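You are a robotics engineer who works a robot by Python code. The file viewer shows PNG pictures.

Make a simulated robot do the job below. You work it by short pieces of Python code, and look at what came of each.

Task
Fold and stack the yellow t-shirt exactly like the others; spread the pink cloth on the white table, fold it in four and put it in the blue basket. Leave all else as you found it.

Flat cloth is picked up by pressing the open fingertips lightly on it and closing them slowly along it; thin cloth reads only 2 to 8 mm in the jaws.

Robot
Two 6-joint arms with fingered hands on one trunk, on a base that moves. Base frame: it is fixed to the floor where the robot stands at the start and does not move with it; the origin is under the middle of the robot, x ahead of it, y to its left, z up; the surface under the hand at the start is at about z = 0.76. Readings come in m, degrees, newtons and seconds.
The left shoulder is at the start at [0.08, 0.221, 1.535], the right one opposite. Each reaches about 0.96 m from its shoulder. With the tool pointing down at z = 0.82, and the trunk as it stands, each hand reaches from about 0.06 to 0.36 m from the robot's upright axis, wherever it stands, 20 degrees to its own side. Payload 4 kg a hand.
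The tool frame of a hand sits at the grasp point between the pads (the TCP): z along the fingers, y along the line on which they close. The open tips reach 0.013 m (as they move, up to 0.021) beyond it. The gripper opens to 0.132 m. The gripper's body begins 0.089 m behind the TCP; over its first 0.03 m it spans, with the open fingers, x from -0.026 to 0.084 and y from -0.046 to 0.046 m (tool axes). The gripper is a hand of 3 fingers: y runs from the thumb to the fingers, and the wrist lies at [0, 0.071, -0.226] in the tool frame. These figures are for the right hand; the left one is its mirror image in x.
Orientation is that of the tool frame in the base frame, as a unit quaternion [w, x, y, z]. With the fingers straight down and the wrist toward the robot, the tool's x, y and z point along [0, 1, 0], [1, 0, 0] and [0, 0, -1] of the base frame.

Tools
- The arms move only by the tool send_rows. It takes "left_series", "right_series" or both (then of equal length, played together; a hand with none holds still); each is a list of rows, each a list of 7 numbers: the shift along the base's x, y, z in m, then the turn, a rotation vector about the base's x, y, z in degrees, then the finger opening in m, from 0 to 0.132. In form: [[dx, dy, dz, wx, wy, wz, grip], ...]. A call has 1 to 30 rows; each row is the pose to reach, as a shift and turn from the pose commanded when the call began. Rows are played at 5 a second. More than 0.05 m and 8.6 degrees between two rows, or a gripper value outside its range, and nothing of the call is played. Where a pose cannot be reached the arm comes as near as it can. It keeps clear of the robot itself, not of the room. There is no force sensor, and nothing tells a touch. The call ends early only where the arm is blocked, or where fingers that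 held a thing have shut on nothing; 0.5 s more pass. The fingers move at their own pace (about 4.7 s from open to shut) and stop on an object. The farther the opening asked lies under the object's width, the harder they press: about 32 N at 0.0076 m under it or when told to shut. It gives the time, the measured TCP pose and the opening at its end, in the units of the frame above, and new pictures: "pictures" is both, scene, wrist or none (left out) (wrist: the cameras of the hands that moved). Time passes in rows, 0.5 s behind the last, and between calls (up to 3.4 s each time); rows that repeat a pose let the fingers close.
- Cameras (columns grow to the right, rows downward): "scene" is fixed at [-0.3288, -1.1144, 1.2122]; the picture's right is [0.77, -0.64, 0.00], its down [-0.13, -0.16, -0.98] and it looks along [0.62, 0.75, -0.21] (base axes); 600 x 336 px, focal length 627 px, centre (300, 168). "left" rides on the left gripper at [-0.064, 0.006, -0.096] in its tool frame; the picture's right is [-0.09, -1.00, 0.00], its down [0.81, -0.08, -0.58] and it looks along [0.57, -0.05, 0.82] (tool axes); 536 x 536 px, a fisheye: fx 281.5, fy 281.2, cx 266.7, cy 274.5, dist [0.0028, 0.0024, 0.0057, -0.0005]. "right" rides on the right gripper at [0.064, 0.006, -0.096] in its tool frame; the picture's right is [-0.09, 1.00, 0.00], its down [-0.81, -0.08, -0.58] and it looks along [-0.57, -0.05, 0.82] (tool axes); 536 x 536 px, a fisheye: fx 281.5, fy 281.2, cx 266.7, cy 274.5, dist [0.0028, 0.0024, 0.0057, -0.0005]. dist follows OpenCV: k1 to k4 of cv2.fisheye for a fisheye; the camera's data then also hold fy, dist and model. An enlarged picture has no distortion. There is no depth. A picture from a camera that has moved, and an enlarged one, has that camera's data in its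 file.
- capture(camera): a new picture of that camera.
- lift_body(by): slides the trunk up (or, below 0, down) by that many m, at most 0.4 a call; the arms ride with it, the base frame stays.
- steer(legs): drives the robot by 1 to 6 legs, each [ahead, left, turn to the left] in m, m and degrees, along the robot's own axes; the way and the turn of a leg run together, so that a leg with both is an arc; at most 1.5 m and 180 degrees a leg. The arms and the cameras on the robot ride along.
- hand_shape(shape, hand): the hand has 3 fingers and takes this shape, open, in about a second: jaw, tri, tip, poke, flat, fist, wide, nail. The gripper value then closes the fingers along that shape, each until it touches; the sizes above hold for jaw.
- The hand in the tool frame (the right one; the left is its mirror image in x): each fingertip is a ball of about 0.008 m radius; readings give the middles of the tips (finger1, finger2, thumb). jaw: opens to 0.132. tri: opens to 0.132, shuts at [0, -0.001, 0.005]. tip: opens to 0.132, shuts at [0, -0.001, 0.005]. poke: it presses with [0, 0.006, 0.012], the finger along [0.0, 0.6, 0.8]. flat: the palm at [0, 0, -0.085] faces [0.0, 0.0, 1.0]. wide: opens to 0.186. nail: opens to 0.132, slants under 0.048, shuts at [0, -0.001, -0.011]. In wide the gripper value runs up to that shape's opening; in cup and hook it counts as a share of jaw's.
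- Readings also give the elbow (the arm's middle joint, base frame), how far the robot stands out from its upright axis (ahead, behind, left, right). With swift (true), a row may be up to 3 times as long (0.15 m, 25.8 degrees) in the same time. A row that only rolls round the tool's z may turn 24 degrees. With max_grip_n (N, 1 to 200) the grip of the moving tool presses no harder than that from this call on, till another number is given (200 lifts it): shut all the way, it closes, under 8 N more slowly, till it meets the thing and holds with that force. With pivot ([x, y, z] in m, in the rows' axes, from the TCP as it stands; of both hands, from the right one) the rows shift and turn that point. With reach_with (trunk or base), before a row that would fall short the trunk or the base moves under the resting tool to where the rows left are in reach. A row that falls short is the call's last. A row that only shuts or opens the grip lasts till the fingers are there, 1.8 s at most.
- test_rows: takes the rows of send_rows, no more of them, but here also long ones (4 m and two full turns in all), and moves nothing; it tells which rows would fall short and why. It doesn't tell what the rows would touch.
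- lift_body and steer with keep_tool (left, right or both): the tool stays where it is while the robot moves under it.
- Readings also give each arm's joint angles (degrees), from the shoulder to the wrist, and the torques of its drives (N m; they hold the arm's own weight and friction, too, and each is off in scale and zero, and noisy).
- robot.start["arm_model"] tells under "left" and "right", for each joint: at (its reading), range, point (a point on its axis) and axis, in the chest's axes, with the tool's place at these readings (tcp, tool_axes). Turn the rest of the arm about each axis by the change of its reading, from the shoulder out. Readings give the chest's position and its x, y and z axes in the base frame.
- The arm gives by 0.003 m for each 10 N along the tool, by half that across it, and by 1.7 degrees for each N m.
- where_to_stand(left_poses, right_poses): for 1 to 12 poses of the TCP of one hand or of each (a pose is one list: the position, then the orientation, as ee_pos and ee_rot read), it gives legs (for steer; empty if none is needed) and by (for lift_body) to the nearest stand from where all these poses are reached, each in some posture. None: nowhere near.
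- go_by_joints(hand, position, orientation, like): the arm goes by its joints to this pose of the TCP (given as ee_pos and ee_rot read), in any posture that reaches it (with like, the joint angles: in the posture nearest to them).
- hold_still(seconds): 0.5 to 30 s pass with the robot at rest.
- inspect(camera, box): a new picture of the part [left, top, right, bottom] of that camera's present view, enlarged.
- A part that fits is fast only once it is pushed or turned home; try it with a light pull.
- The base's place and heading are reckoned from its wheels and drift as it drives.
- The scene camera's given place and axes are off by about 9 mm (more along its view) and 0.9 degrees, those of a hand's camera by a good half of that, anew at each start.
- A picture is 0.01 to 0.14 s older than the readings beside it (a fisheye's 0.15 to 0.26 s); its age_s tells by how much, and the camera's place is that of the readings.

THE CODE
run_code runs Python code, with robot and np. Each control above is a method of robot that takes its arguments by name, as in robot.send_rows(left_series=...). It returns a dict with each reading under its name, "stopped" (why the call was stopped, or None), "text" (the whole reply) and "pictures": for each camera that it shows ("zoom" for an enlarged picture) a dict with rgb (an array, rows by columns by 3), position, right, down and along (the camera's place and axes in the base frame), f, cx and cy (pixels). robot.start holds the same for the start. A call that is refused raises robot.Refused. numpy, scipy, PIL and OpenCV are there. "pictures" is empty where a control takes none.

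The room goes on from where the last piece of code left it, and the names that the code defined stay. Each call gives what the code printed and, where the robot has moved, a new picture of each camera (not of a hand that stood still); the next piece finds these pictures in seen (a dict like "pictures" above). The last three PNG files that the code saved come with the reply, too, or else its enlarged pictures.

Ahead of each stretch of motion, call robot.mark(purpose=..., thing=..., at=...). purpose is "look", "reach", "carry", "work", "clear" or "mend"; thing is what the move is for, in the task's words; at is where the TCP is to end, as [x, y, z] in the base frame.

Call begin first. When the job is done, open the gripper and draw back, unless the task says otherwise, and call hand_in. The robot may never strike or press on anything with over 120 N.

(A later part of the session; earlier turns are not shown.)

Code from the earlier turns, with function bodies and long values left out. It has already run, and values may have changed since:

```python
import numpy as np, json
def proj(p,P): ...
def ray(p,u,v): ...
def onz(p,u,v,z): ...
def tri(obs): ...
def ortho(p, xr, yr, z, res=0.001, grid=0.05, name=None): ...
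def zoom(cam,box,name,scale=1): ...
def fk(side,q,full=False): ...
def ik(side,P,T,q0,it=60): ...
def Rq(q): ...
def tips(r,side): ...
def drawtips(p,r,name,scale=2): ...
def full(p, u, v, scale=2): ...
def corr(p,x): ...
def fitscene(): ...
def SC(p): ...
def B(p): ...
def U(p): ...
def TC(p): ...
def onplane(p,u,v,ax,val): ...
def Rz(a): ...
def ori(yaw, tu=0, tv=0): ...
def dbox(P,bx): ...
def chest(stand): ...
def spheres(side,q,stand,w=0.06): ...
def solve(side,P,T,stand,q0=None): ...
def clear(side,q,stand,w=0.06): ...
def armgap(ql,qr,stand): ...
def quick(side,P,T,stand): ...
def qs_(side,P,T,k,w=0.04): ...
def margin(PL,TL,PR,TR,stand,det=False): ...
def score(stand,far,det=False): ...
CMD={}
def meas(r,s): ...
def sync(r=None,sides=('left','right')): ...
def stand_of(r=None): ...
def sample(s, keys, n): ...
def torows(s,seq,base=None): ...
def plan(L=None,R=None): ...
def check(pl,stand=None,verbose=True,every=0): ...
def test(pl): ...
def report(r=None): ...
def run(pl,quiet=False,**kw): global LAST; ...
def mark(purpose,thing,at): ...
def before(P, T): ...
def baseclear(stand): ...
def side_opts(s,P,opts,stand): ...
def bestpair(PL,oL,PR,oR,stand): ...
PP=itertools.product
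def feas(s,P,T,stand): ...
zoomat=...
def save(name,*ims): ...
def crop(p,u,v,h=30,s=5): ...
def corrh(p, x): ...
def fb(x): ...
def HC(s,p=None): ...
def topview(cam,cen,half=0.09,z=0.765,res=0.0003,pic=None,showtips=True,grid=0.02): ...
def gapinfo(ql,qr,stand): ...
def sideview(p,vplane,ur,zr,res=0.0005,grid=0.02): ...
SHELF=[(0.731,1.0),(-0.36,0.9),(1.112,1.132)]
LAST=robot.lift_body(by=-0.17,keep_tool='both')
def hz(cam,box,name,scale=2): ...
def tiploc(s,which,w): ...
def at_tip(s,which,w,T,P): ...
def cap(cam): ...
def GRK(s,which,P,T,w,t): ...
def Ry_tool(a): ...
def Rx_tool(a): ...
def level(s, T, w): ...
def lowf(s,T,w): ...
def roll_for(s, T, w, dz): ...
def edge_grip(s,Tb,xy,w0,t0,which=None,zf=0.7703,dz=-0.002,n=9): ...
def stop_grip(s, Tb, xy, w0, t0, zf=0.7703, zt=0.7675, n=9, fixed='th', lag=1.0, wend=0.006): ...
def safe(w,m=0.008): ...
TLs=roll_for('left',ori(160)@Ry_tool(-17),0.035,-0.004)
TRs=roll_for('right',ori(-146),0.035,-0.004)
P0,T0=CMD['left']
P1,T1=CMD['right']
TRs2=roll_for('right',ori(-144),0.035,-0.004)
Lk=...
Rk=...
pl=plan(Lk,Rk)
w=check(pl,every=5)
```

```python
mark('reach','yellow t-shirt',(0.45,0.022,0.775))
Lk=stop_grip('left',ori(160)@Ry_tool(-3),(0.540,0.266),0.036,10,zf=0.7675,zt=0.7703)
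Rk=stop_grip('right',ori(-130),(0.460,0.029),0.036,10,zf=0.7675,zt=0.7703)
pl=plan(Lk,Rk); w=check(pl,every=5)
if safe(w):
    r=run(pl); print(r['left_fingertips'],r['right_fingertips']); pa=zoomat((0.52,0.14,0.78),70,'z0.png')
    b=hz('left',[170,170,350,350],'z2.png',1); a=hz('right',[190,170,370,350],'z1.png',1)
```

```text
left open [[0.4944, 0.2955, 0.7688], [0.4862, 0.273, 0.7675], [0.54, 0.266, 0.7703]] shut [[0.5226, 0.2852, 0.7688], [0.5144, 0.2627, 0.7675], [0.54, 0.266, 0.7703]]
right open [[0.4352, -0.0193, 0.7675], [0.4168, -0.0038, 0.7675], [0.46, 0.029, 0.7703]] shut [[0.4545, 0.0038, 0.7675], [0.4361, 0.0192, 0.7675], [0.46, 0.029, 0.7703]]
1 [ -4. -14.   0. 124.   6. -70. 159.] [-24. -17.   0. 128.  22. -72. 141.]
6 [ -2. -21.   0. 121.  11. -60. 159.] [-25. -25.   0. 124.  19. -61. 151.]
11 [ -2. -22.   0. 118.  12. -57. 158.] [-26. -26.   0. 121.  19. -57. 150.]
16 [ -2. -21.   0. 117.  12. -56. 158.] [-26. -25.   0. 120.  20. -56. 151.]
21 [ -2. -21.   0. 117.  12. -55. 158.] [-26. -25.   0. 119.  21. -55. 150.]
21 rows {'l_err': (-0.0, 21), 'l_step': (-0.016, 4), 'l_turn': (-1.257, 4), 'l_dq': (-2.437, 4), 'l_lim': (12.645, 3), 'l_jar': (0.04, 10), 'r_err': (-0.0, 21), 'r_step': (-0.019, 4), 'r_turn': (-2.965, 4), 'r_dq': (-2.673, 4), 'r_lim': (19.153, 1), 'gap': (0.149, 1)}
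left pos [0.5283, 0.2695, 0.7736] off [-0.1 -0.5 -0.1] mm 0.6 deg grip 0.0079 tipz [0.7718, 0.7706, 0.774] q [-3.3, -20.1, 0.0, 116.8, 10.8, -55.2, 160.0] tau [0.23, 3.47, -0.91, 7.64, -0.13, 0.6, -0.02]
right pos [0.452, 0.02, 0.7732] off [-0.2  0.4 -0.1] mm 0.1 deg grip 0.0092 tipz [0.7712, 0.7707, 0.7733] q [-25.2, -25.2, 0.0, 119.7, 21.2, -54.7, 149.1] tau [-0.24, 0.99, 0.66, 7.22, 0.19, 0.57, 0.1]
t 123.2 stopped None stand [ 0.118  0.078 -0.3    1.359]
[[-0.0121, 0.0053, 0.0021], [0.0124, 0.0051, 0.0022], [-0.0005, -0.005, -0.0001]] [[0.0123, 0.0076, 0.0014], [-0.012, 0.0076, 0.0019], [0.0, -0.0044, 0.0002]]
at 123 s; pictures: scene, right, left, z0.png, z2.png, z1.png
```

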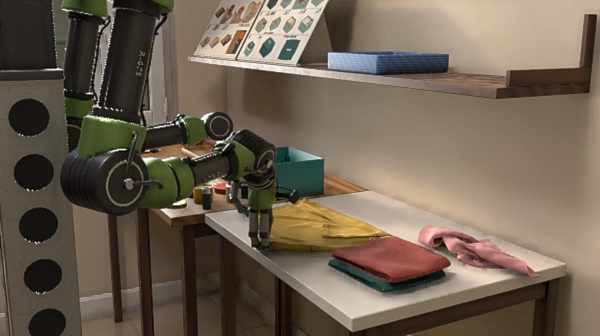

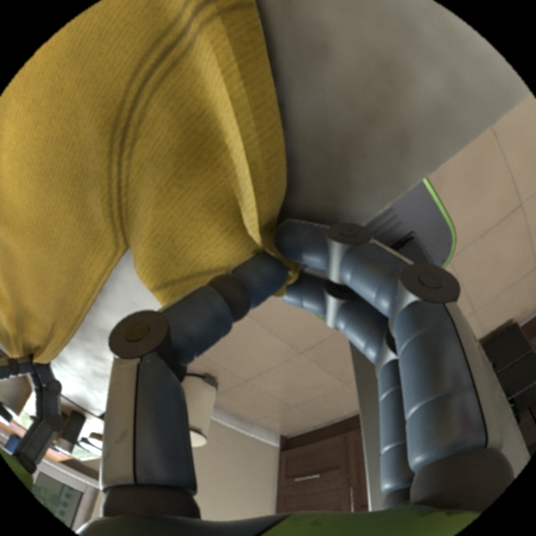

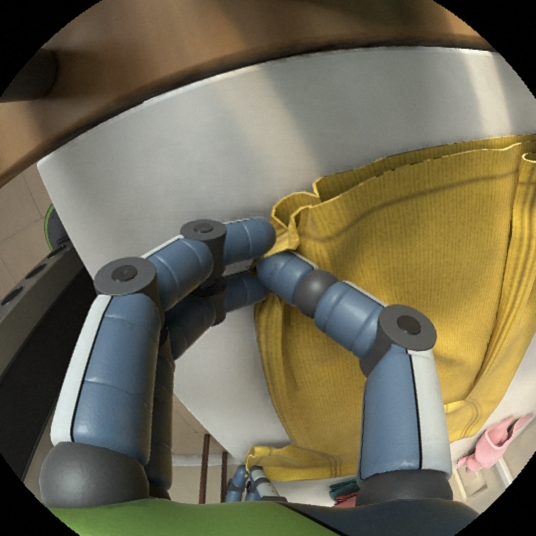

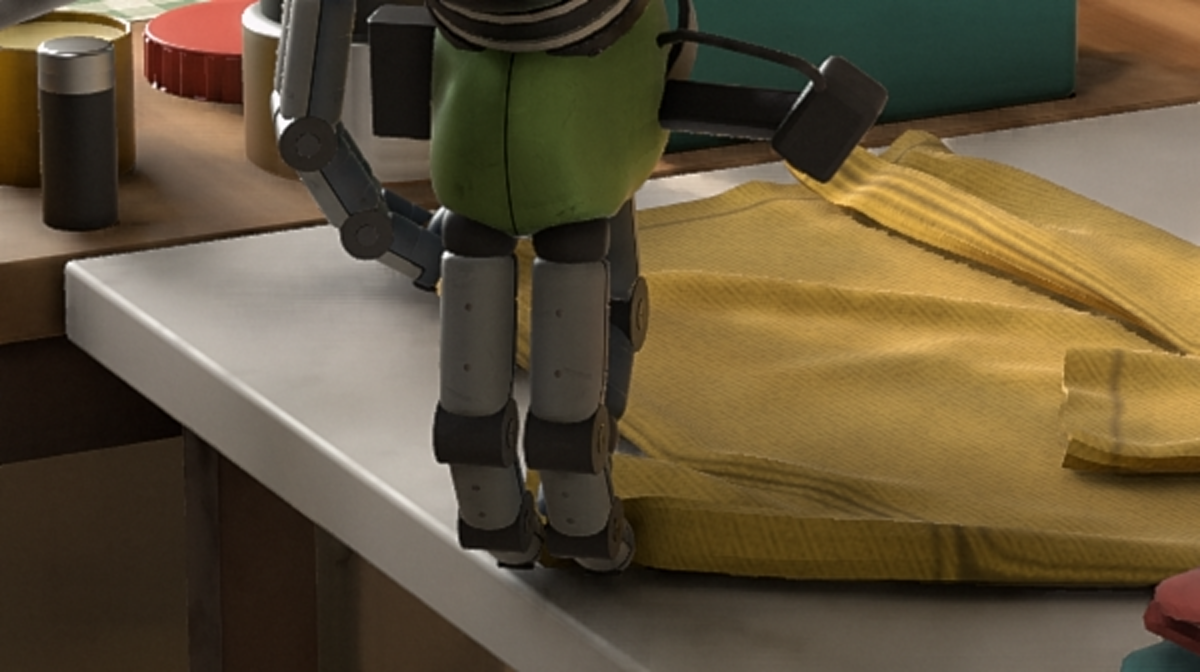

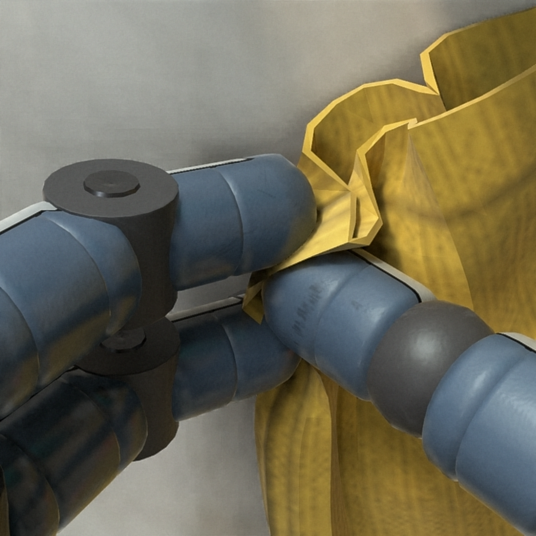

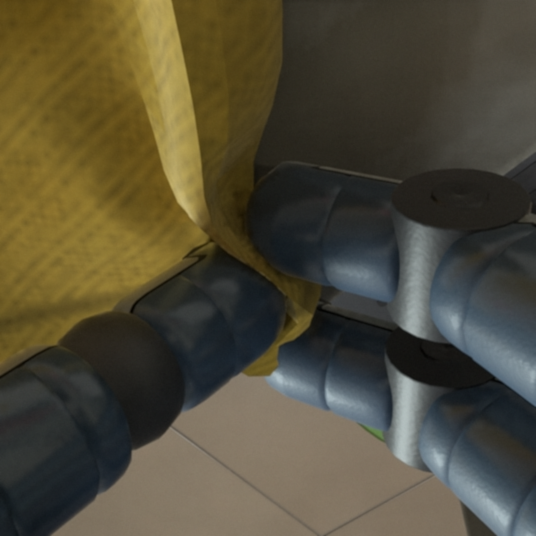

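```python
mark('work','yellow t-shirt',(0.683,0.02,0.798))
TL0=CMD['left'][1]
Lk=[(4,(0.519,0.27,0.786),TL0,0),(10,(0.548,0.27,0.803),ori(160,-4)@Ry_tool(-3),0),(14,(0.573,0.27,0.799),ori(160,-10)@Ry_tool(-3),0),(18,(0.588,0.27,0.789),ori(160,-14)@Ry_tool(-3),0)]
Rk=[(4,(0.475,0.02,0.822),ori(-132,3),0),(10,(0.570,0.02,0.868),ori(-141,0),0),(14,(0.64,0.02,0.846),ori(-147,-4),0),(18,(0.684,0.02,0.798),ori(-151,-8),0)]
pl=plan(Lk,Rk); w=check(pl,every=5)
if safe(w):
    r=run(pl); pa=zoomat((0.65,0.12,0.78),90,'z0.png')
    save('o1.png',topview('left',(0.63,0.21),half=0.12,res=0.0004,z=0.772,pic=cap('left')),topview('right',(0.65,0.02),half=0.12,res=0.0004,z=0.772,pic=cap('right')))
```

```text
1 [ -2. -21.   0. 117.  12. -55. 158.] [-26. -25.   0. 120.  20. -56. 151.]
6 [ -2. -20.   0. 120.  11. -59. 160.] [-25. -16.   0. 125.  13. -70. 159.]
11 [ -2. -11.   0. 115.   9. -71. 162.] [-20.  -1.   0. 115.  12. -77. 164.]
16 [ -2.  -2.   0. 106.  10. -77. 163.] [-17.  12.   0.  92.  11. -72. 167.]
18 [ -2.  -1.   0. 104.  10. -78. 163.] [-16.  15.   0.  85.  11. -69. 167.]
18 rows {'l_err': (-0.0, 18), 'l_step': (-0.007, 8), 'l_turn': (-1.606, 12), 'l_dq': (-2.678, 8), 'l_lim': (9.319, 18), 'l_box': (0.015, 18), 'l_jar': (0.044, 1), 'r_err': (-0.0, 18), 'r_step': (-0.021, 16), 'r_turn': (-1.893, 12), 'r_dq': (-5.681, 16), 'r_lim': (4.869, 18), 'r_shelf': (0.07, 17), 'gap': (0.155, 4)}
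left pos [0.5875, 0.2691, 0.7888] off [-0.5 -0.9 -0.2] mm 0.5 deg grip 0.0079 tipz [0.7876, 0.7882, 0.7877] q [-2.9, -0.6, 0.0, 103.9, 9.1, -78.3, 163.8] tau [-0.2, 9.34, -0.88, 7.37, -0.17, 0.22, 0.05]
right pos [0.6844, 0.0208, 0.7978] off [ 0.4  0.8 -0.2] mm 0.0 deg grip 0.0092 tipz [0.7949, 0.7976, 0.7977] q [-15.7, 14.3, 0.0, 86.4, 11.0, -69.1, 167.0] tau [-0.9, 13.06, 0.59, 7.28, -0.1, 0.59, 0.17]
t 127.3 stopped None stand [ 0.118  0.078 -0.3    1.359]
at 127 s; pictures: scene, right, left, z0.png, o1.png
```

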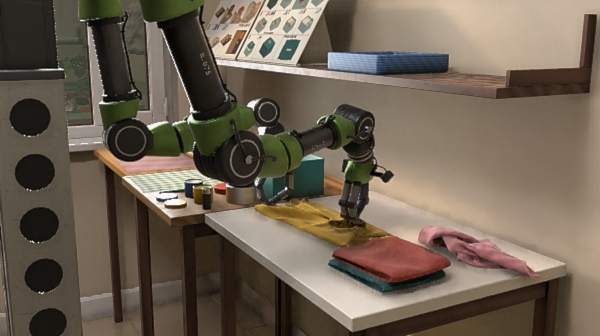

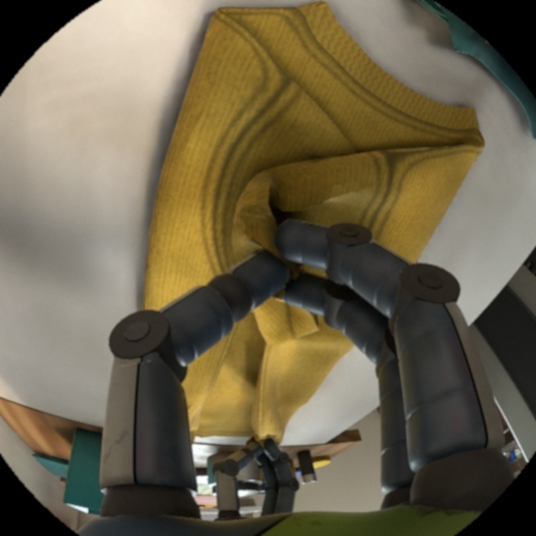

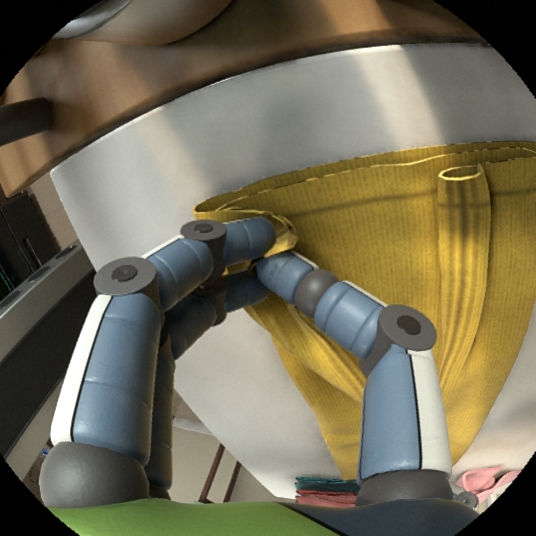

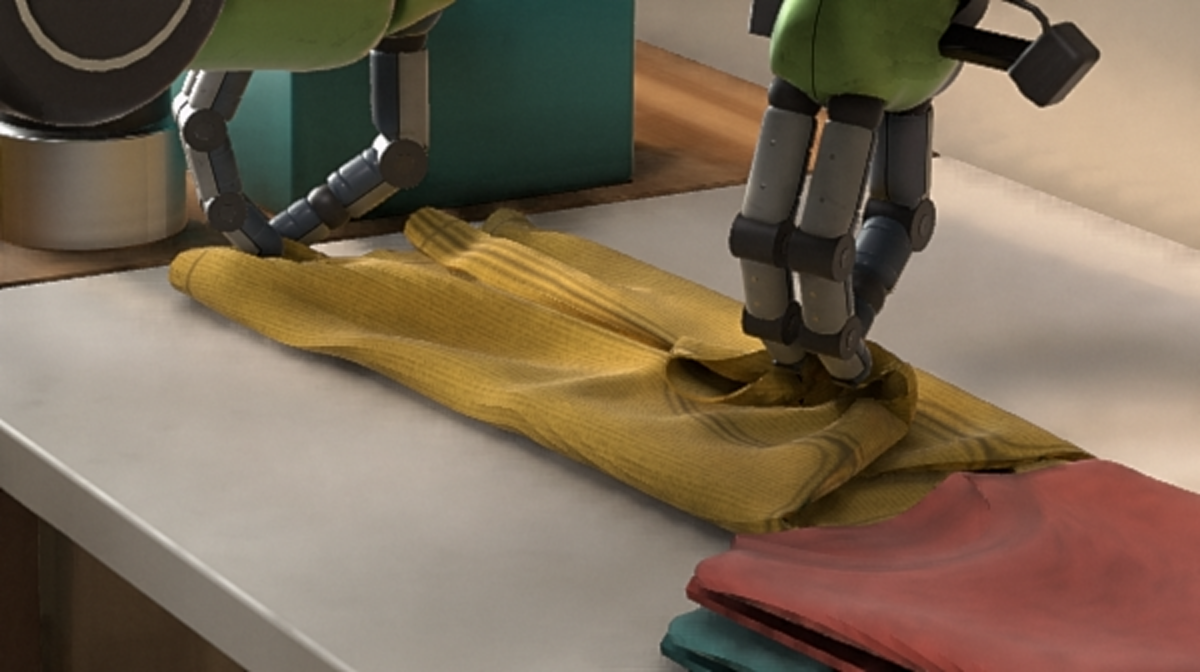

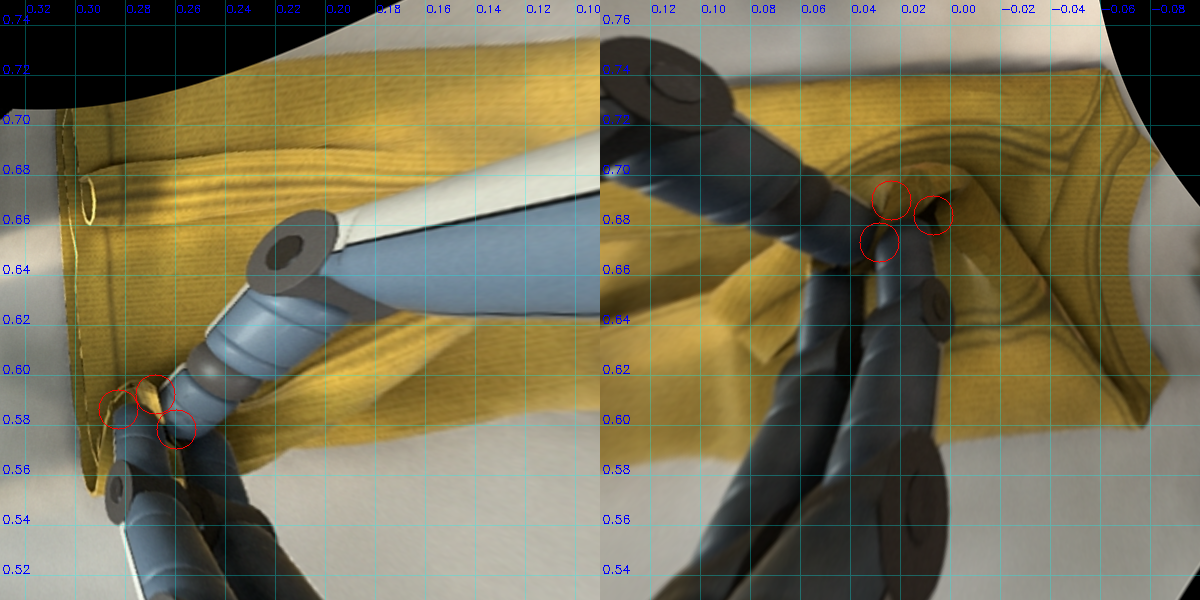

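```python
mark('mend','yellow t-shirt',(0.645,0.02,0.80))
Rk=[(4,(0.635,0.02,0.848),ori(-147,-4),0),(8,(0.555,0.02,0.858),ori(-140,0),0),(12,(0.495,0.02,0.815),ori(-136,3),0),(16,(0.555,0.02,0.836),ori(-141,0),0),(20,(0.615,0.02,0.822),ori(-146,-5),0),(23,(0.645,0.02,0.80),ori(-148,-8),0)]
pl=plan(None,Rk); w=check(pl,every=5)
if safe(w):
    r=run(pl); pa=zoomat((0.65,0.12,0.78),90,'z0.png')
    save('o1.png',topview('left',(0.63,0.21),half=0.12,res=0.0004,z=0.772,pic=cap('left')),topview('right',(0.65,0.02),half=0.12,res=0.0004,z=0.772,pic=cap('right')))
```

```text
1 [ -2.  -1.   0. 104.  10. -78. 163.] [-16.  14.   0.  88.  11. -70. 167.]
6 [ -2.  -1.   0. 104.  10. -78. 163.] [-19.   0.   0. 112.  12. -76. 164.]
11 [ -2.  -1.   0. 104.  10. -78. 163.] [-26. -17.   0. 122.  12. -65. 160.]
16 [ -2.  -1.   0. 104.  10. -78. 163.] [-22.  -7.   0. 117.  12. -71. 163.]
21 [ -2.  -1.   0. 104.  10. -78. 163.] [-18.   6.   0.  99.  12. -73. 165.]
23 [ -2.  -1.   0. 104.  10. -78. 163.] [-17.   9.   0.  93.  12. -71. 166.]
23 rows {'r_err': (-0.0, 23), 'r_step': (-0.025, 10), 'r_turn': (-2.194, 6), 'r_dq': (-6.055, 3), 'r_lim': (4.905, 1), 'r_shelf': (0.069, 1), 'gap': (0.155, 20)}
left pos [0.5873, 0.2691, 0.789] off [-0.7 -0.9  0. ] mm 0.5 deg grip 0.0079 tipz [0.7878, 0.7884, 0.7879] q [-2.9, -0.6, 0.0, 103.9, 9.1, -78.3, 163.8] tau [0.27, 8.83, -1.12, 7.24, -0.16, 0.31, -0.01]
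right pos [0.6458, 0.0212, 0.7999] off [ 0.8  1.2 -0.1] mm 0.1 deg grip 0.0092 tipz [0.7969, 0.7997, 0.7998] q [-16.7, 8.8, 0.0, 94.0, 12.2, -71.4, 165.3] tau [-0.39, 11.55, 0.65, 7.23, 0.07, 0.6, 0.11]
t 132.5 stopped None stand [ 0.118  0.078 -0.3    1.359]
at 133 s; pictures: scene, right, z0.png, o1.png
```

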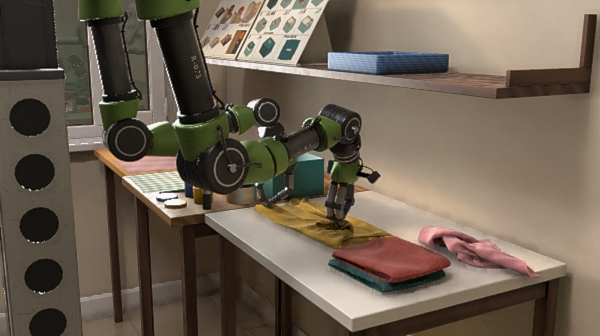

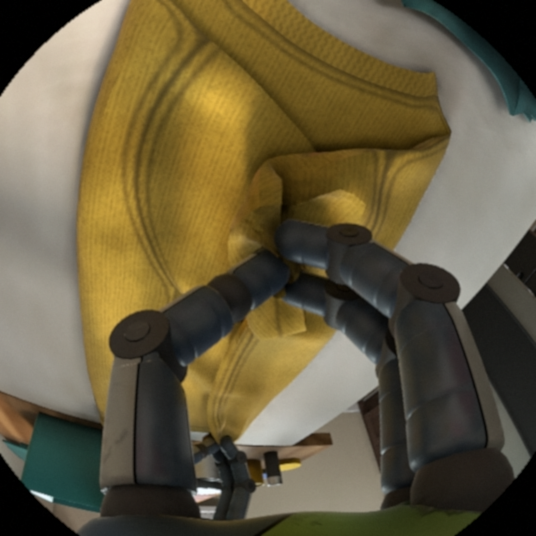

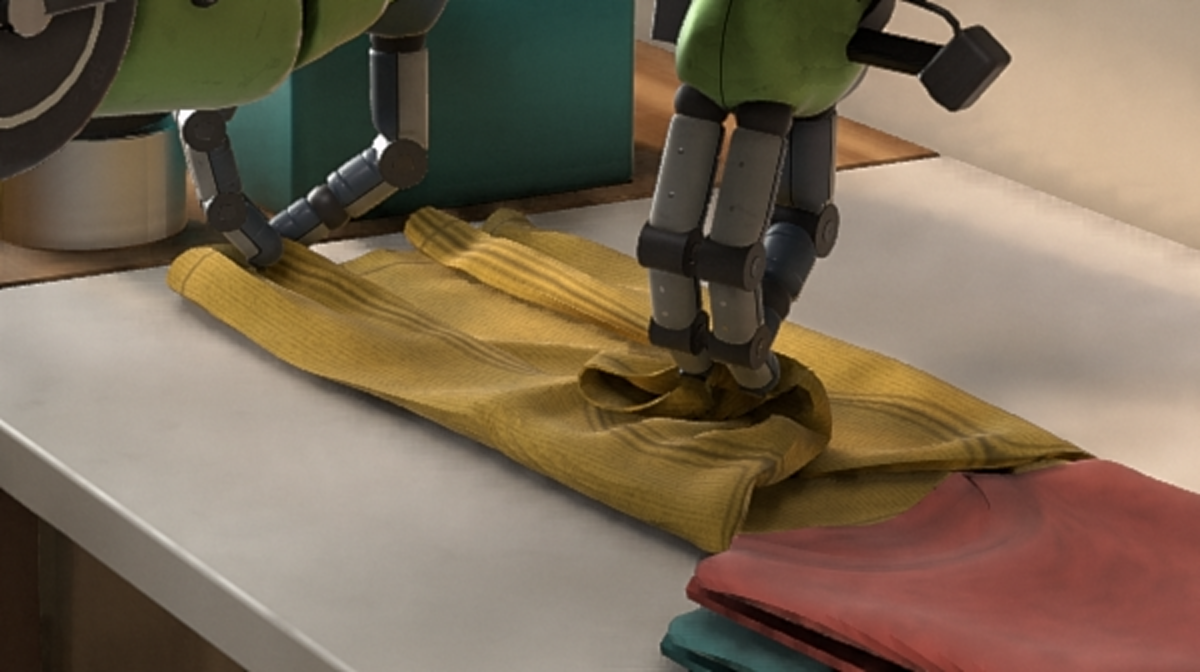

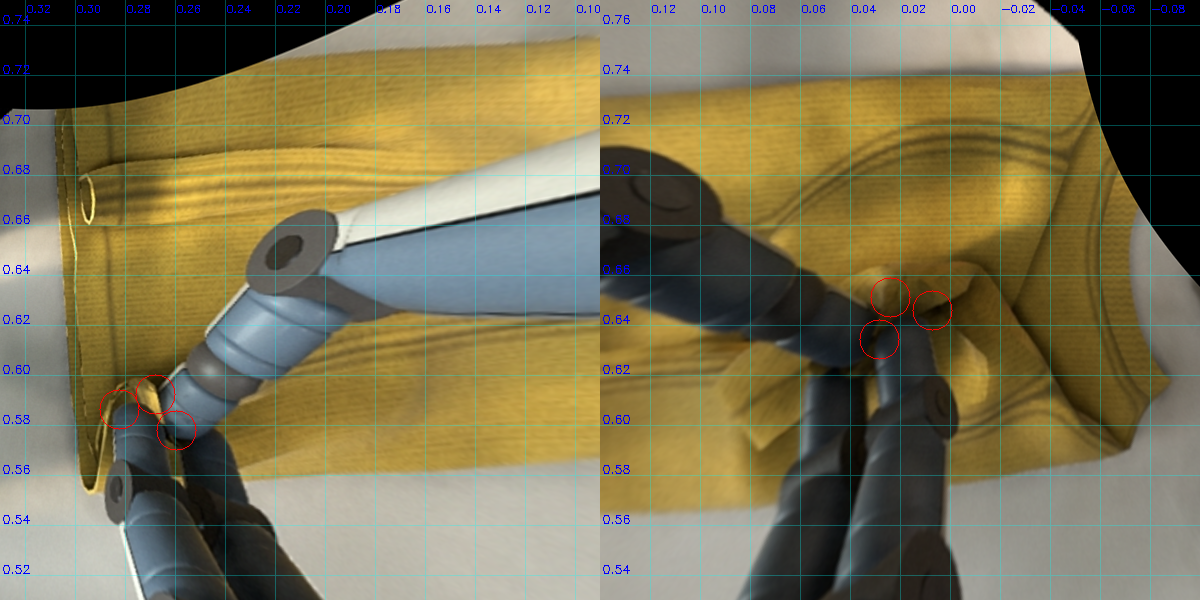

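```python
TLs=roll_for('left',ori(158)@Ry_tool(-2),0.035,0.012); TRs=roll_for('right',ori(-145),0.035,0.014)
P0,T0=CMD['left']; P1,T1=CMD['right']
Lk=[(3,P0+[0,0,0.001],T0,0.018),GRK('left','f',(0.556,0.275,0.795),roll_for('left',ori(158)@Ry_tool(-2),0.035,0.004),0.035,7),GRK('left','f',(0.548,0.275,0.796),TLs,0.035,10)]
Rk=[(3,P1+[0,0,0.002],T1,0.018),GRK('right','f',(0.615,0.014,0.812),roll_for('right',ori(-146),0.035,0.002),0.035,6),GRK('right','f',(0.58,0.035,0.812),TRs,0.035,10)]
pl=plan(Lk,Rk); w=check(pl)
mark('work','yellow t-shirt',(0.72,0.04,0.795))
if safe(w):
    r=run(pl); pa=zoomat((0.63,0.12,0.78),80,'z0.png')
    save('o1.png',topview('left',(0.62,0.22),half=0.1,res=0.00033,z=0.78,pic=cap('left')),topview('right',(0.64,0.03),half=0.1,res=0.00033,z=0.785,pic=cap('right')))
```

```text
10 rows {'l_err': (-0.0, 10), 'l_step': (-0.005, 6), 'l_turn': (-5.482, 6), 'l_dq': (-5.494, 6), 'l_lim': (9.291, 3), 'l_box': (0.015, 1), 'l_jar': (0.05, 1), 'r_err': (-0.0, 10), 'r_step': (-0.014, 8), 'r_turn': (-4.459, 8), 'r_dq': (-5.008, 8), 'r_lim': (6.363, 3), 'gap': (0.147, 8)}
left pos [0.5699, 0.2653, 0.8057] off [-0.2 -0.4 -0.4] mm 0.4 deg grip 0.0347 tipz [0.7962, 0.7952, 0.8066] q [-0.1, -18.3, 0.0, 118.3, 19.7, -51.6, 152.3] tau [-0.47, 3.77, -0.89, 7.54, -0.11, 0.62, 0.01]
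right pos [0.5995, 0.0495, 0.8231] off [ 0.3  1.  -0.1] mm 0.1 deg grip 0.0327 tipz [0.8113, 0.811, 0.8246] q [-21.7, -8.9, 0.0, 112.1, 14.2, -50.2, 162.9] tau [-0.35, 6.04, 0.65, 7.89, 0.12, 0.76, 0.1]
t 135.8 stopped None stand [ 0.118  0.078 -0.3    1.359]
at 136 s; pictures: scene, right, left, z0.png, o1.png
```

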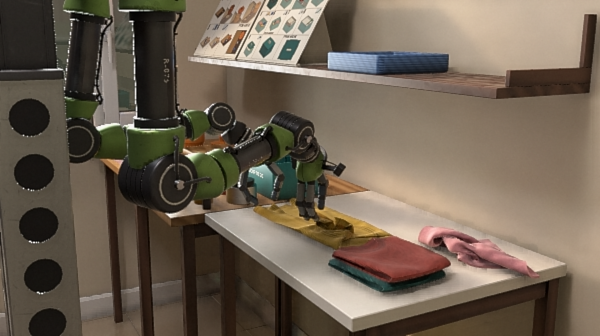

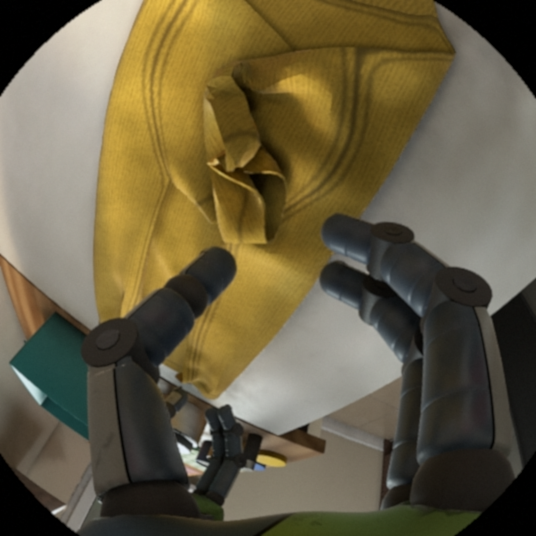

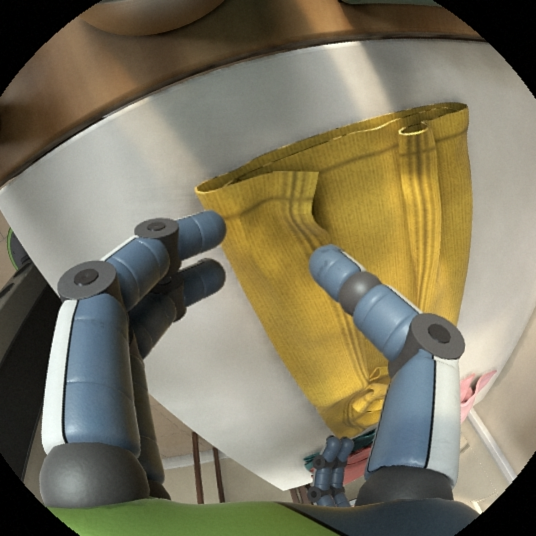

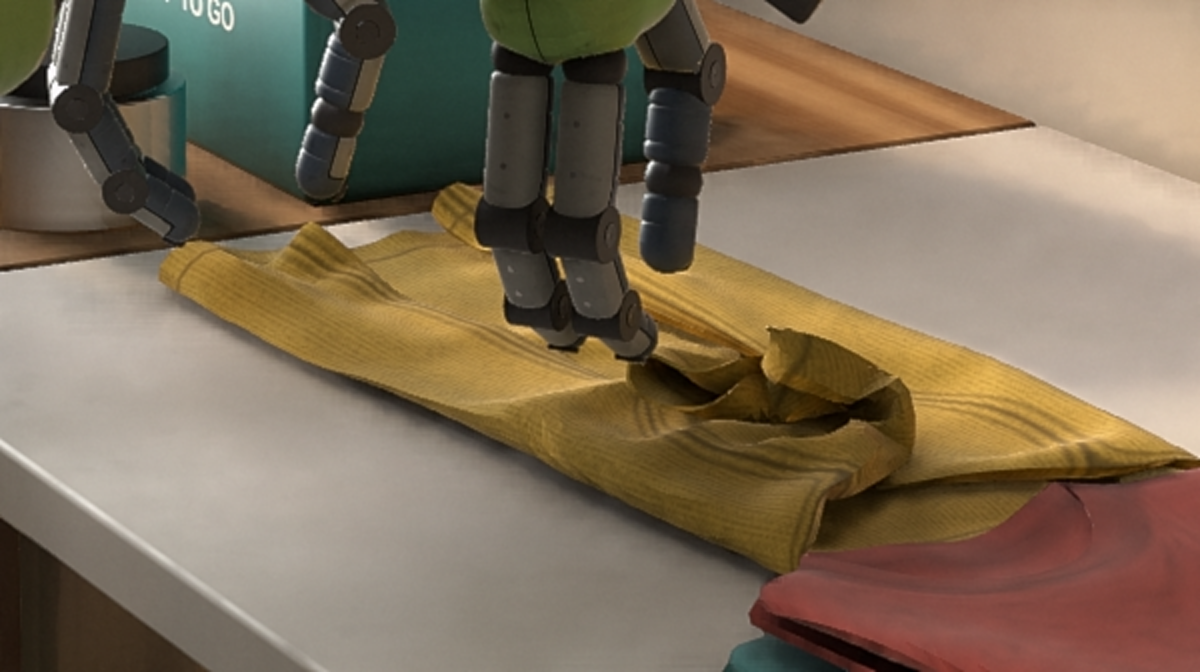

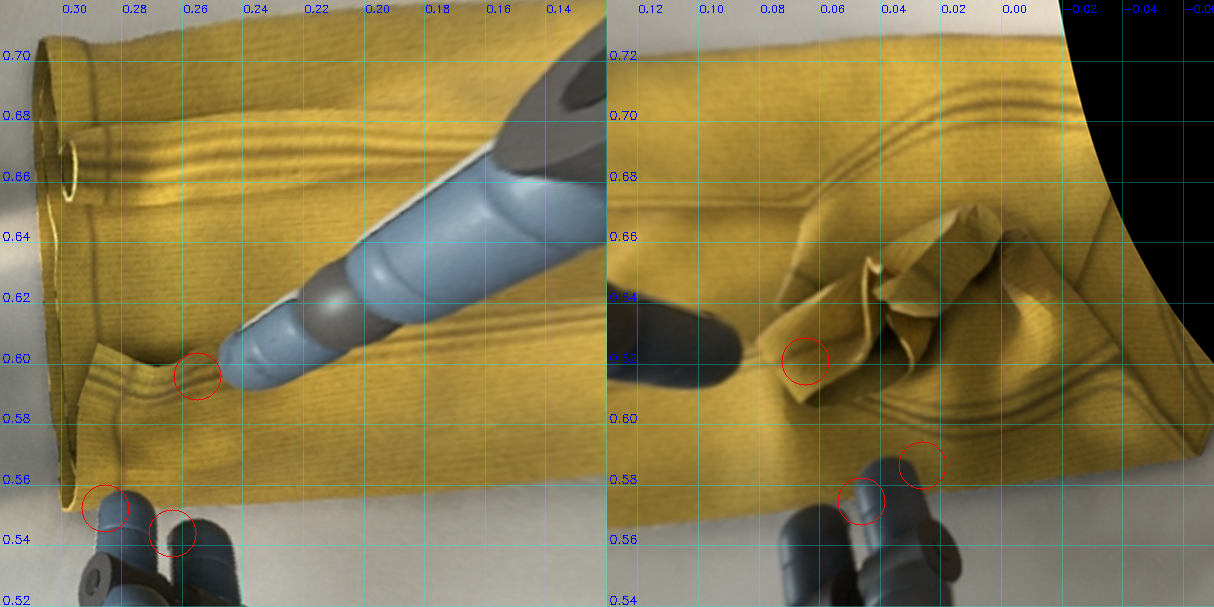

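```python
TRs=roll_for('right',ori(-146),0.035,0.016)
Lk=[GRK('left','f',(0.585,0.272,0.79),TLs,0.035,4),GRK('left','f',(0.594,0.272,0.7735),TLs,0.035,8),GRK('left','f',(0.594,0.272,0.7735),TLs,0.035,17),GRK('left','f',(0.594,0.27,0.81),TLs,0.035,21)]
Rk=[GRK('right','f',(0.598,0.012,0.793),TRs,0.035,4),GRK('right','f',(0.612,0.018,0.782),TRs,0.035,7),GRK('right','f',(0.715,0.066,0.782),TRs,0.035,18),GRK('right','f',(0.72,0.066,0.815),TRs,0.035,21)]
pl=plan(Lk,Rk); w=check(pl)
if safe(w):
    r=run(pl); pa=zoomat((0.65,0.12,0.78),85,'z0.png')
    save('o1.png',topview('left',(0.64,0.2),half=0.13,res=0.00042,z=0.775,pic=cap('left')),topview('right',(0.66,0.03),half=0.13,res=0.00042,z=0.775,pic=cap('right')))
```

```text
21 rows {'l_err': (-0.0, 21), 'l_step': (-0.013, 3), 'l_turn': (-0.0, 4), 'l_dq': (-1.998, 19), 'l_lim': (18.83, 21), 'l_box': (0.021, 7), 'l_jar': (0.047, 8), 'r_err': (-0.0, 21), 'r_step': (-0.016, 20), 'r_turn': (-0.863, 2), 'r_dq': (-2.538, 3), 'r_lim': (9.583, 1), 'gap': (0.142, 14)}
left pos [0.6161, 0.2605, 0.82] off [-0.  -0.2 -0.1] mm 0.5 deg grip 0.035 tipz [0.8106, 0.8098, 0.8208] q [-1.0, -10.9, 0.0, 114.6, 18.0, -54.8, 154.8] tau [0.76, 5.76, -0.9, 7.45, 0.0, 0.78, -0.03]
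right pos [0.7395, 0.0797, 0.8268] off [ 0.5  0.9 -0.4] mm 0.3 deg grip 0.0327 tipz [0.8141, 0.814, 0.8292] q [-18.7, 11.6, 0.0, 88.9, 18.0, -46.1, 158.7] tau [-0.52, 12.74, 0.53, 7.54, 0.13, 0.79, 0.1]
t 140.8 stopped None stand [ 0.118  0.078 -0.3    1.359]
at 141 s; pictures: scene, right, left, z0.png, o1.png
```

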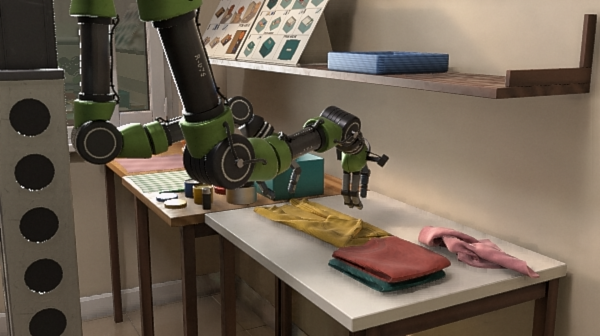

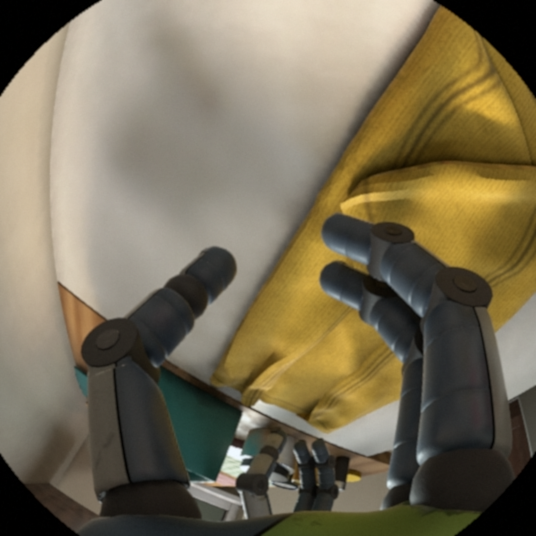

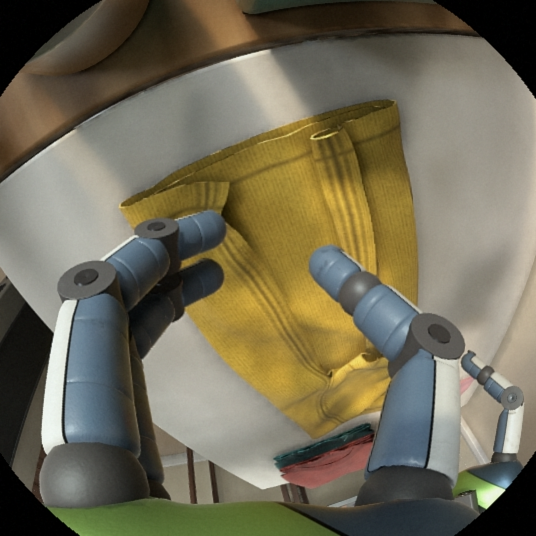

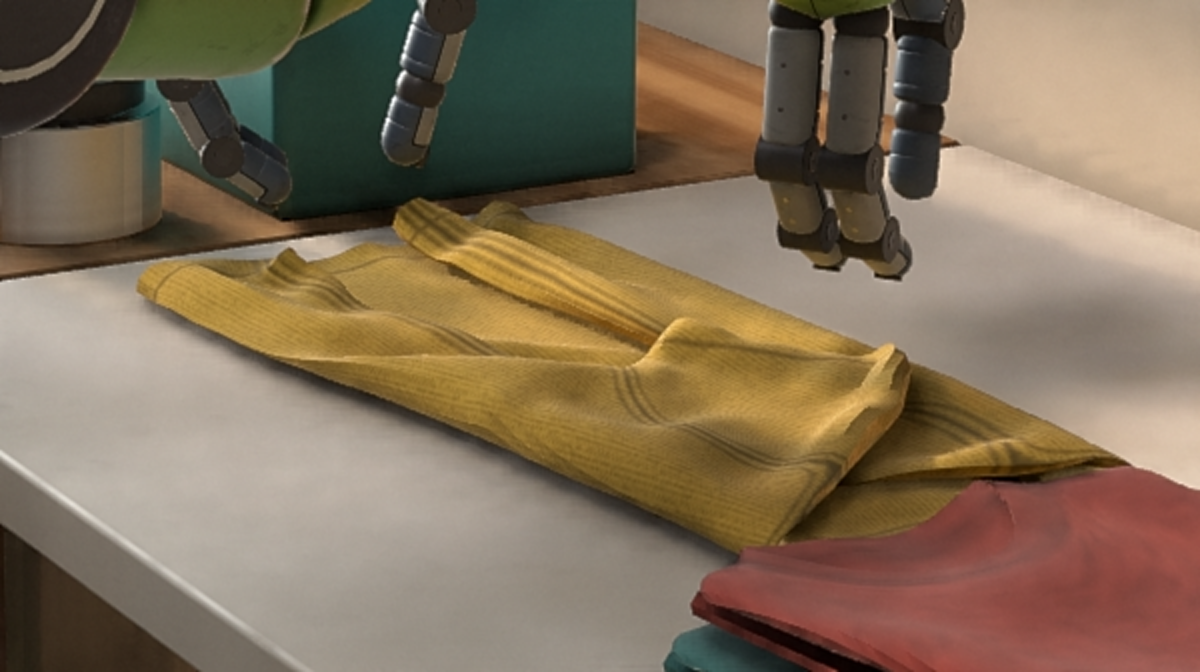

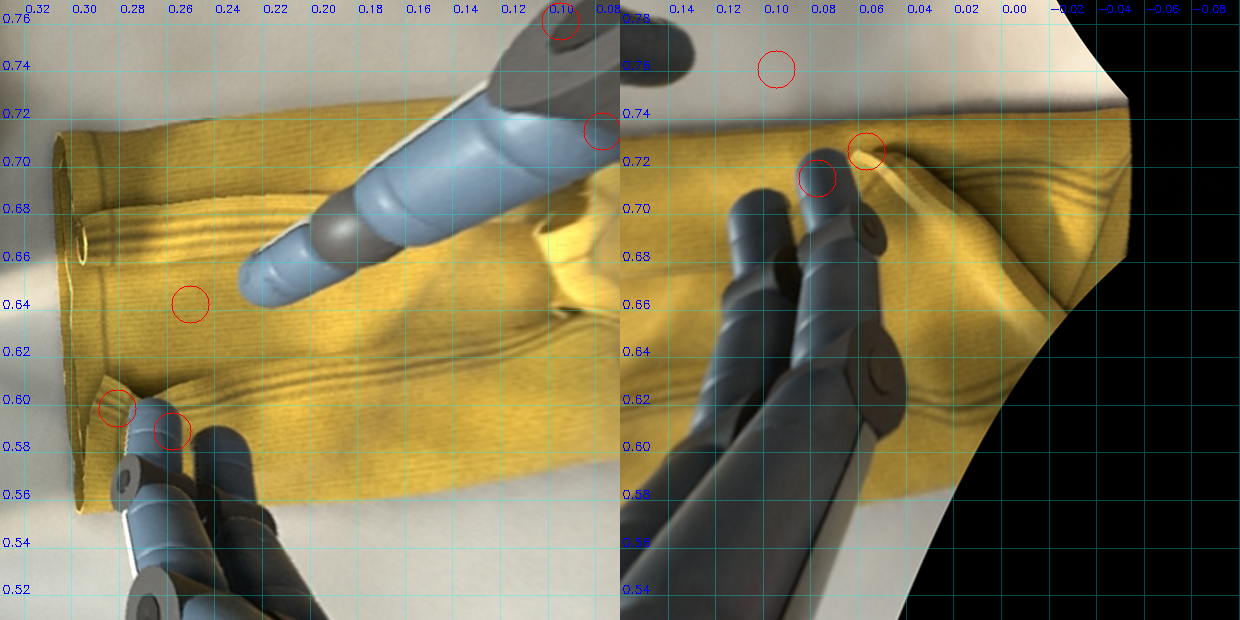

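```python
def handsph(side,w):
    sg=1 if side=='right' else -1
    return [((0,0.045,-0.19),0.043),((0,0.018,-0.152),0.04),((0,0.018,-0.11),0.031),((0,-0.018,-0.11),0.031),((-sg*0.04,0,-0.135),0.021),((sg*0.067,0.006,-0.1),0.022),((0,w/3+0.032,-0.045),0.024),((0,-w/3-0.032,-0.045),0.016),((0,w/2+0.012,0.0),0.02),((0,-w/2-0.012,0.0),0.012)]
def spheres(side,q,stand,w=0.06):
    c0,C=chest(stand); P,T,pts,_=fk(side,q,True); out=[]
    for s in np.linspace(0.3,1,5): out.append((pts[1]+(pts[3]-pts[1])*s,0.065))
    for s in np.linspace(0.15,1,8): out.append((pts[3]+(pts[5]-pts[3])*s,0.055 if s<0.4 else 0.043))
    for l,r_ in handsph(side,w): out.append((P+T@np.array(l),r_))
    return np.array([c0+C@o[0] for o in out]),np.array([o[1] for o in out])
def qs_(side,P,T,k,w=0.01):
    P=np.array(P); c=[k['S']+(k['E']-k['S'])*s for s in(0.5,0.75,1)]+[k['E']+(k['W']-k['E'])*s for s in np.linspace(0.2,1,6)]
    r_=[0.065]*3+[0.055,0.055]+[0.043]*4
    for l,rr in handsph(side,w): c.append(P+T@np.array(l)); r_.append(rr)
    return np.array(c),np.array(r_)
def side_opts(s,P,opts,stand):
    out=[]
    for o in opts:
        T=ori((90 if s=='left' else -90)+o[0],o[1],o[2]); k=quick(s,P,T,stand); c,r_=qs_(s,P,T,k)
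        m=min(0.712-k['L'],(136-k['el'])*0.004,(112-k['pitch'])*0.004,(k['pitch']-12)*0.004,float((dbox(c,SHELF)-r_).min())+0.005)
        out.append((m,o,c,r_))
    return out
keysZ=[('G',0,(0.727,-0.062,0.778),list(PP([0,10],[0,5],[0])),(0.607,-0.07,0.778),list(PP([-10,-20],[8,12],[0]))),
('out',0,(0.675,-0.10,0.93),list(PP([0,15],[30],[0,-15])),(0.555,-0.115,0.93),list(PP([0,-15],[20,35],[0,15]))),
('fe',1,(0.69,-0.29,1.0),list(PP([0,15],[35,45],[0,-15])),(0.57,-0.305,1.0),list(PP([0,-15],[20,35],[0,15]))),
('end',1,(0.672,-0.115,0.835),list(PP([0,15],[10,25],[-30,-45])),(0.553,-0.13,0.835),list(PP([0,-15],[15,30],[-20,-35])))]
res=[]
for u,v,h,z in PP((0.09,0.12,0.15,0.18),(0.078,0.03,-0.02,-0.07),(0,-12,-24),(1.27,1.31,1.36)):
    bc=baseclear((u,v,h,z))
    if bc<0.025: continue
    o=[bestpair(F,oF,N,oN,(u,v,h,z+(0.255-0.0)*up if up else z)) for n,up,F,oF,N,oN in keysZ]
    res.append((min(x[0] for x in o),(u,v,h,z),round(bc,3),o))
res.sort(key=lambda r:-r[0])
for r_ in res[:8]:
    print(r_[:3]); print('   ',[tuple(float(y) if not isinstance(y,tuple) else y for y in x) for x in r_[3]])
```

```text
(np.float64(-0.023), (0.09, 0.078, 0, 1.27), np.float64(0.071))
    [(0.017, (0, 0, 0), (-20, 12, 0), 0.029, 0.049, 0.017), (0.034, (0, 30, -15), (0, 35, 15), 0.065, 0.043, 0.034), (-0.001, (0, 35, -15), (0, 20, 15), -0.001, 0.115, 0.012), (-0.023, (15, 25, -30), (0, 15, -20), -0.017, -0.023, -0.007)]
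(np.float64(-0.024), (0.12, 0.078, 0, 1.27), np.float64(0.05))
    [(0.017, (0, 0, 0), (-20, 12, 0), 0.053, 0.05, 0.017), (0.027, (0, 30, -15), (0, 35, 15), 0.065, 0.027, 0.034), (0.015, (0, 35, -15), (-15, 35, 15), 0.015, 0.147, 0.015), (-0.024, (0, 10, -30), (0, 15, -20), -0.019, -0.024, 0.009)]
(np.float64(-0.025), (0.12, 0.078, -12, 1.27), np.float64(0.05))
    [(0.017, (0, 0, 0), (-20, 12, 0), 0.07, 0.044, 0.017), (0.034, (0, 30, -15), (0, 35, 15), 0.065, 0.051, 0.034), (0.023, (0, 35, -15), (0, 35, 15), 0.025, 0.145, 0.023), (-0.025, (0, 10, -30), (0, 15, -20), 0.013, -0.025, 0.009)]
(np.float64(-0.026), (0.09, 0.078, -12, 1.27), np.float64(0.073))
    [(0.017, (0, 0, 0), (-20, 12, 0), 0.07, 0.042, 0.017), (0.034, (0, 30, -15), (0, 35, 15), 0.065, 0.07, 0.034), (0.023, (0, 35, -15), (0, 35, 15), 0.025, 0.141, 0.023), (-0.026, (15, 25, -45), (0, 15, -20), -0.02, -0.026, 0.015)]
(np.float64(-0.026), (0.15, 0.078, -12, 1.27), np.float64(0.031))
    [(0.017, (0, 0, 0), (-20, 12, 0), 0.07, 0.046, 0.017), (0.034, (0, 30, -15), (0, 35, 15), 0.065, 0.034, 0.034), (0.023, (0, 35, -15), (0, 35, 15), 0.025, 0.145, 0.023), (-0.026, (0, 10, -30), (0, 15, -20), 0.03, -0.026, 0.009)]
(np.float64(-0.026), (0.15, 0.078, -24, 1.27), np.float64(0.072))
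    [(0.017, (0, 0, 0), (-20, 12, 0), 0.07, 0.042, 0.017), (0.034, (0, 30, -15), (0, 35, 15), 0.065, 0.062, 0.034), (0.023, (0, 35, -15), (0, 35, 15), 0.025, 0.144, 0.023), (-0.026, (15, 25, -45), (0, 15, -20), 0.032, -0.026, 0.015)]
(np.float64(-0.026), (0.18, 0.078, -24, 1.27), np.float64(0.059))
    [(0.017, (0, 0, 0), (-20, 12, 0), 0.07, 0.045, 0.017), (0.034, (0, 30, -15), (0, 35, 15), 0.063, 0.044, 0.034), (0.023, (0, 35, -15), (0, 35, 15), 0.025, 0.145, 0.023), (-0.026, (15, 25, -45), (0, 15, -20), 0.043, -0.026, 0.015)]
(np.float64(-0.027), (0.12, 0.078, -24, 1.27), np.float64(0.084))
    [(0.017, (0, 0, 0), (-20, 12, 0), 0.07, 0.039, 0.017), (0.034, (0, 30, -15), (0, 35, 15), 0.065, 0.081, 0.034), (0.023, (0, 35, -15), (0, 35, 15), 0.025, 0.134, 0.023), (-0.027, (0, 10, -30), (0, 15, -20), 0.044, -0.027, 0.009)]
at 141 s; pictures: none, as the robot has not moved
```

```python
keysZ[3]=('end',1,(0.672,-0.115,0.835),list(PP([0,15],[-10,0,10],[-35,-50])),(0.553,-0.13,0.835),list(PP([0,-15],[-5,5],[-25,-40])))
res=[]
for u,v,h,z in PP((0.118,0.15),(0.078,0.03,-0.02),(-0.3,-12,-24),(1.27,1.31)):
    bc=baseclear((u,v,h,z))
    if bc<0.025: continue
    o=[bestpair(F,oF,N,oN,(u,v,h,z+0.25*up)) for n,up,F,oF,N,oN in keysZ]
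    res.append((round(float(sum(min(x[0],0.025) for x in o)),3),(u,v,h,z),round(bc,3),o))
res.sort(key=lambda r:-r[0])
for r_ in res[:6]+[x for x in res if x[1][:3]==(0.118,0.078,-0.3)]:
    print(r_[:3]); print('   ',[tuple(float(y) if not isinstance(y,tuple) else y for y in x) for x in r_[3]])
```

```text
(0.085, (0.118, 0.03, -24, 1.27), np.float64(0.128))
    [(0.017, (0, 0, 0), (-20, 12, 0), 0.07, 0.024, 0.017), (0.034, (0, 30, -15), (0, 35, 15), 0.065, 0.077, 0.034), (0.023, (0, 35, -15), (0, 35, 15), 0.025, 0.118, 0.023), (0.02, (15, -10, -35), (0, -5, -25), 0.024, 0.021, 0.02)]
(0.085, (0.15, 0.078, -24, 1.27), np.float64(0.072))
    [(0.017, (0, 0, 0), (-20, 12, 0), 0.07, 0.042, 0.017), (0.034, (0, 30, -15), (0, 35, 15), 0.065, 0.062, 0.034), (0.023, (0, 35, -15), (0, 35, 15), 0.025, 0.145, 0.023), (0.02, (15, -10, -35), (0, -5, -25), 0.031, 0.038, 0.02)]
(0.085, (0.15, 0.03, -24, 1.27), np.float64(0.115))
    [(0.017, (0, 0, 0), (-20, 12, 0), 0.07, 0.027, 0.017), (0.034, (0, 30, -15), (0, 35, 15), 0.058, 0.057, 0.034), (0.023, (0, 35, -15), (0, 35, 15), 0.025, 0.128, 0.023), (0.02, (15, -10, -35), (0, -5, -25), 0.042, 0.03, 0.02)]
(0.082, (0.15, -0.02, -12, 1.27), np.float64(0.072))
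    [(0.014, (0, 0, 0), (-20, 8, 0), 0.07, 0.028, 0.014), (0.026, (15, 30, -15), (0, 35, 15), 0.068, 0.026, 0.033), (0.023, (0, 35, -15), (0, 35, 15), 0.025, 0.121, 0.023), (0.02, (15, -10, -35), (0, -5, -25), 0.023, 0.028, 0.02)]
(0.081, (0.15, -0.02, -24, 1.27), np.float64(0.104))
    [(0.014, (0, 0, 0), (-20, 8, 0), 0.07, 0.026, 0.014), (0.034, (0, 30, -15), (0, 35, 15), 0.042, 0.056, 0.034), (0.023, (0, 35, -15), (0, 35, 15), 0.025, 0.105, 0.023), (0.019, (15, -10, -35), (0, -5, -25), 0.05, 0.019, 0.02)]
(0.079, (0.15, 0.03, -12, 1.27), np.float64(0.073))
    [(0.017, (0, 0, 0), (-20, 12, 0), 0.07, 0.029, 0.017), (0.027, (15, 30, -15), (0, 35, 15), 0.071, 0.027, 0.033), (0.023, (0, 35, -15), (0, 35, 15), 0.025, 0.145, 0.023), (0.014, (15, -10, -35), (0, -5, -25), 0.014, 0.037, 0.02)]
(0.044, (0.118, 0.078, -0.3, 1.27), np.float64(0.052))
    [(0.017, (0, 0, 0), (-20, 12, 0), 0.053, 0.05, 0.017), (0.028, (15, 30, -15), (0, 35, 15), 0.071, 0.028, 0.033), (0.017, (0, 35, -15), (0, 35, 15), 0.017, 0.145, 0.023), (-0.015, (15, 10, -35), (0, -5, -25), -0.015, 0.048, -0.01)]
(-0.008, (0.118, 0.078, -0.3, 1.31), np.float64(0.052))
    [(0.017, (0, 0, 0), (-20, 12, 0), 0.035, 0.028, 0.017), (0.034, (0, 30, -15), (0, 35, 15), 0.065, 0.046, 0.034), (-0.004, (0, 35, -15), (0, 20, 15), -0.004, 0.115, 0.012), (-0.046, (15, 10, -35), (-15, -5, -40), -0.046, -0.022, -0.013)]
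at 141 s; pictures: none, as the robot has not moved
```

```python
TLg=ori(95,2); TRg=ori(-106,10)
Rk=[(9,(0.63,-0.03,0.845),ori(-118,14),0.036),(14,(0.60,-0.06,0.835),TRg,0.036),(19,(0.603,-0.062,0.825),TRg,0.036)]
Lk=[(3,CMD['left'][0]+[0.003,-0.005,0.012],None,0.036),(12,(0.70,0.11,0.85),ori(118,12),0.036),(19,(0.728,-0.045,0.825),ori(97,8),0.036)]
pl=plan(Lk,Rk); w=check(pl,every=4)
for s,P,T in(('left',(0.727,-0.062,0.776),TLg),('right',(0.607,-0.07,0.776),TRg)): print(solve(s,P,T,stand_of(),LAST[s+'_joint angles']))
test(pl)
```

```text
1 [  0. -11.   0. 115.  19. -55. 153.] [-19.  11.   0.  89.  18. -46. 158.]
5 [ -3.  -8.   0. 115.  18. -58. 153.] [-15.   4.   0. 102.  24. -58. 141.]
9 [-11.   2.   0. 106.  23. -65. 139.] [ -9.  -4.   0. 112.  31. -72. 122.]
13 [-18.  12.   0.  94.  27. -69. 128.] [ -3.  -5.   0. 113.  37. -84. 110.]
17 [-27.  26.   0.  73.  30. -68. 120.] [ -3.  -5.   0. 111.  37. -84. 109.]
19 [-29.  29.   0.  67.  31. -67. 118.] [ -3.  -4.   0. 111.  38. -84. 108.]
19 rows {'l_err': (-0.0, 19), 'l_step': (-0.03, 15), 'l_turn': (-5.986, 9), 'l_dq': (-5.92, 16), 'l_lim': (16.999, 3), 'l_shelf': (0.035, 18), 'l_box': (0.037, 1), 'l_jar': (0.08, 1), 'r_err': (-0.0, 19), 'r_step': (-0.023, 6), 'r_turn': (-4.578, 6), 'r_dq': (-5.411, 6), 'r_lim': (13.956, 1), 'gap': (0.004, 19)}
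(array([-29.124,  36.828,   0.   ,  45.689,  36.221, -61.266, 111.957]), np.float64(0.00015664957489102261))
(array([ -1.226,  -4.657,   0.   , 102.852,  38.802, -77.967, 102.079]), np.float64(6.622608380579265e-05))
every row is in reach
left fingertips at the last pose, as now bent (base frame): [[0.719, -0.165, 0.821], [0.695, -0.162, 0.817], [0.703, -0.216, 0.821]]
right fingertips at the last pose, as now bent (base frame): [[0.579, -0.208, 0.821], [0.558, -0.196, 0.816], [0.592, -0.157, 0.821]]
at 141 s; pictures: scene
```

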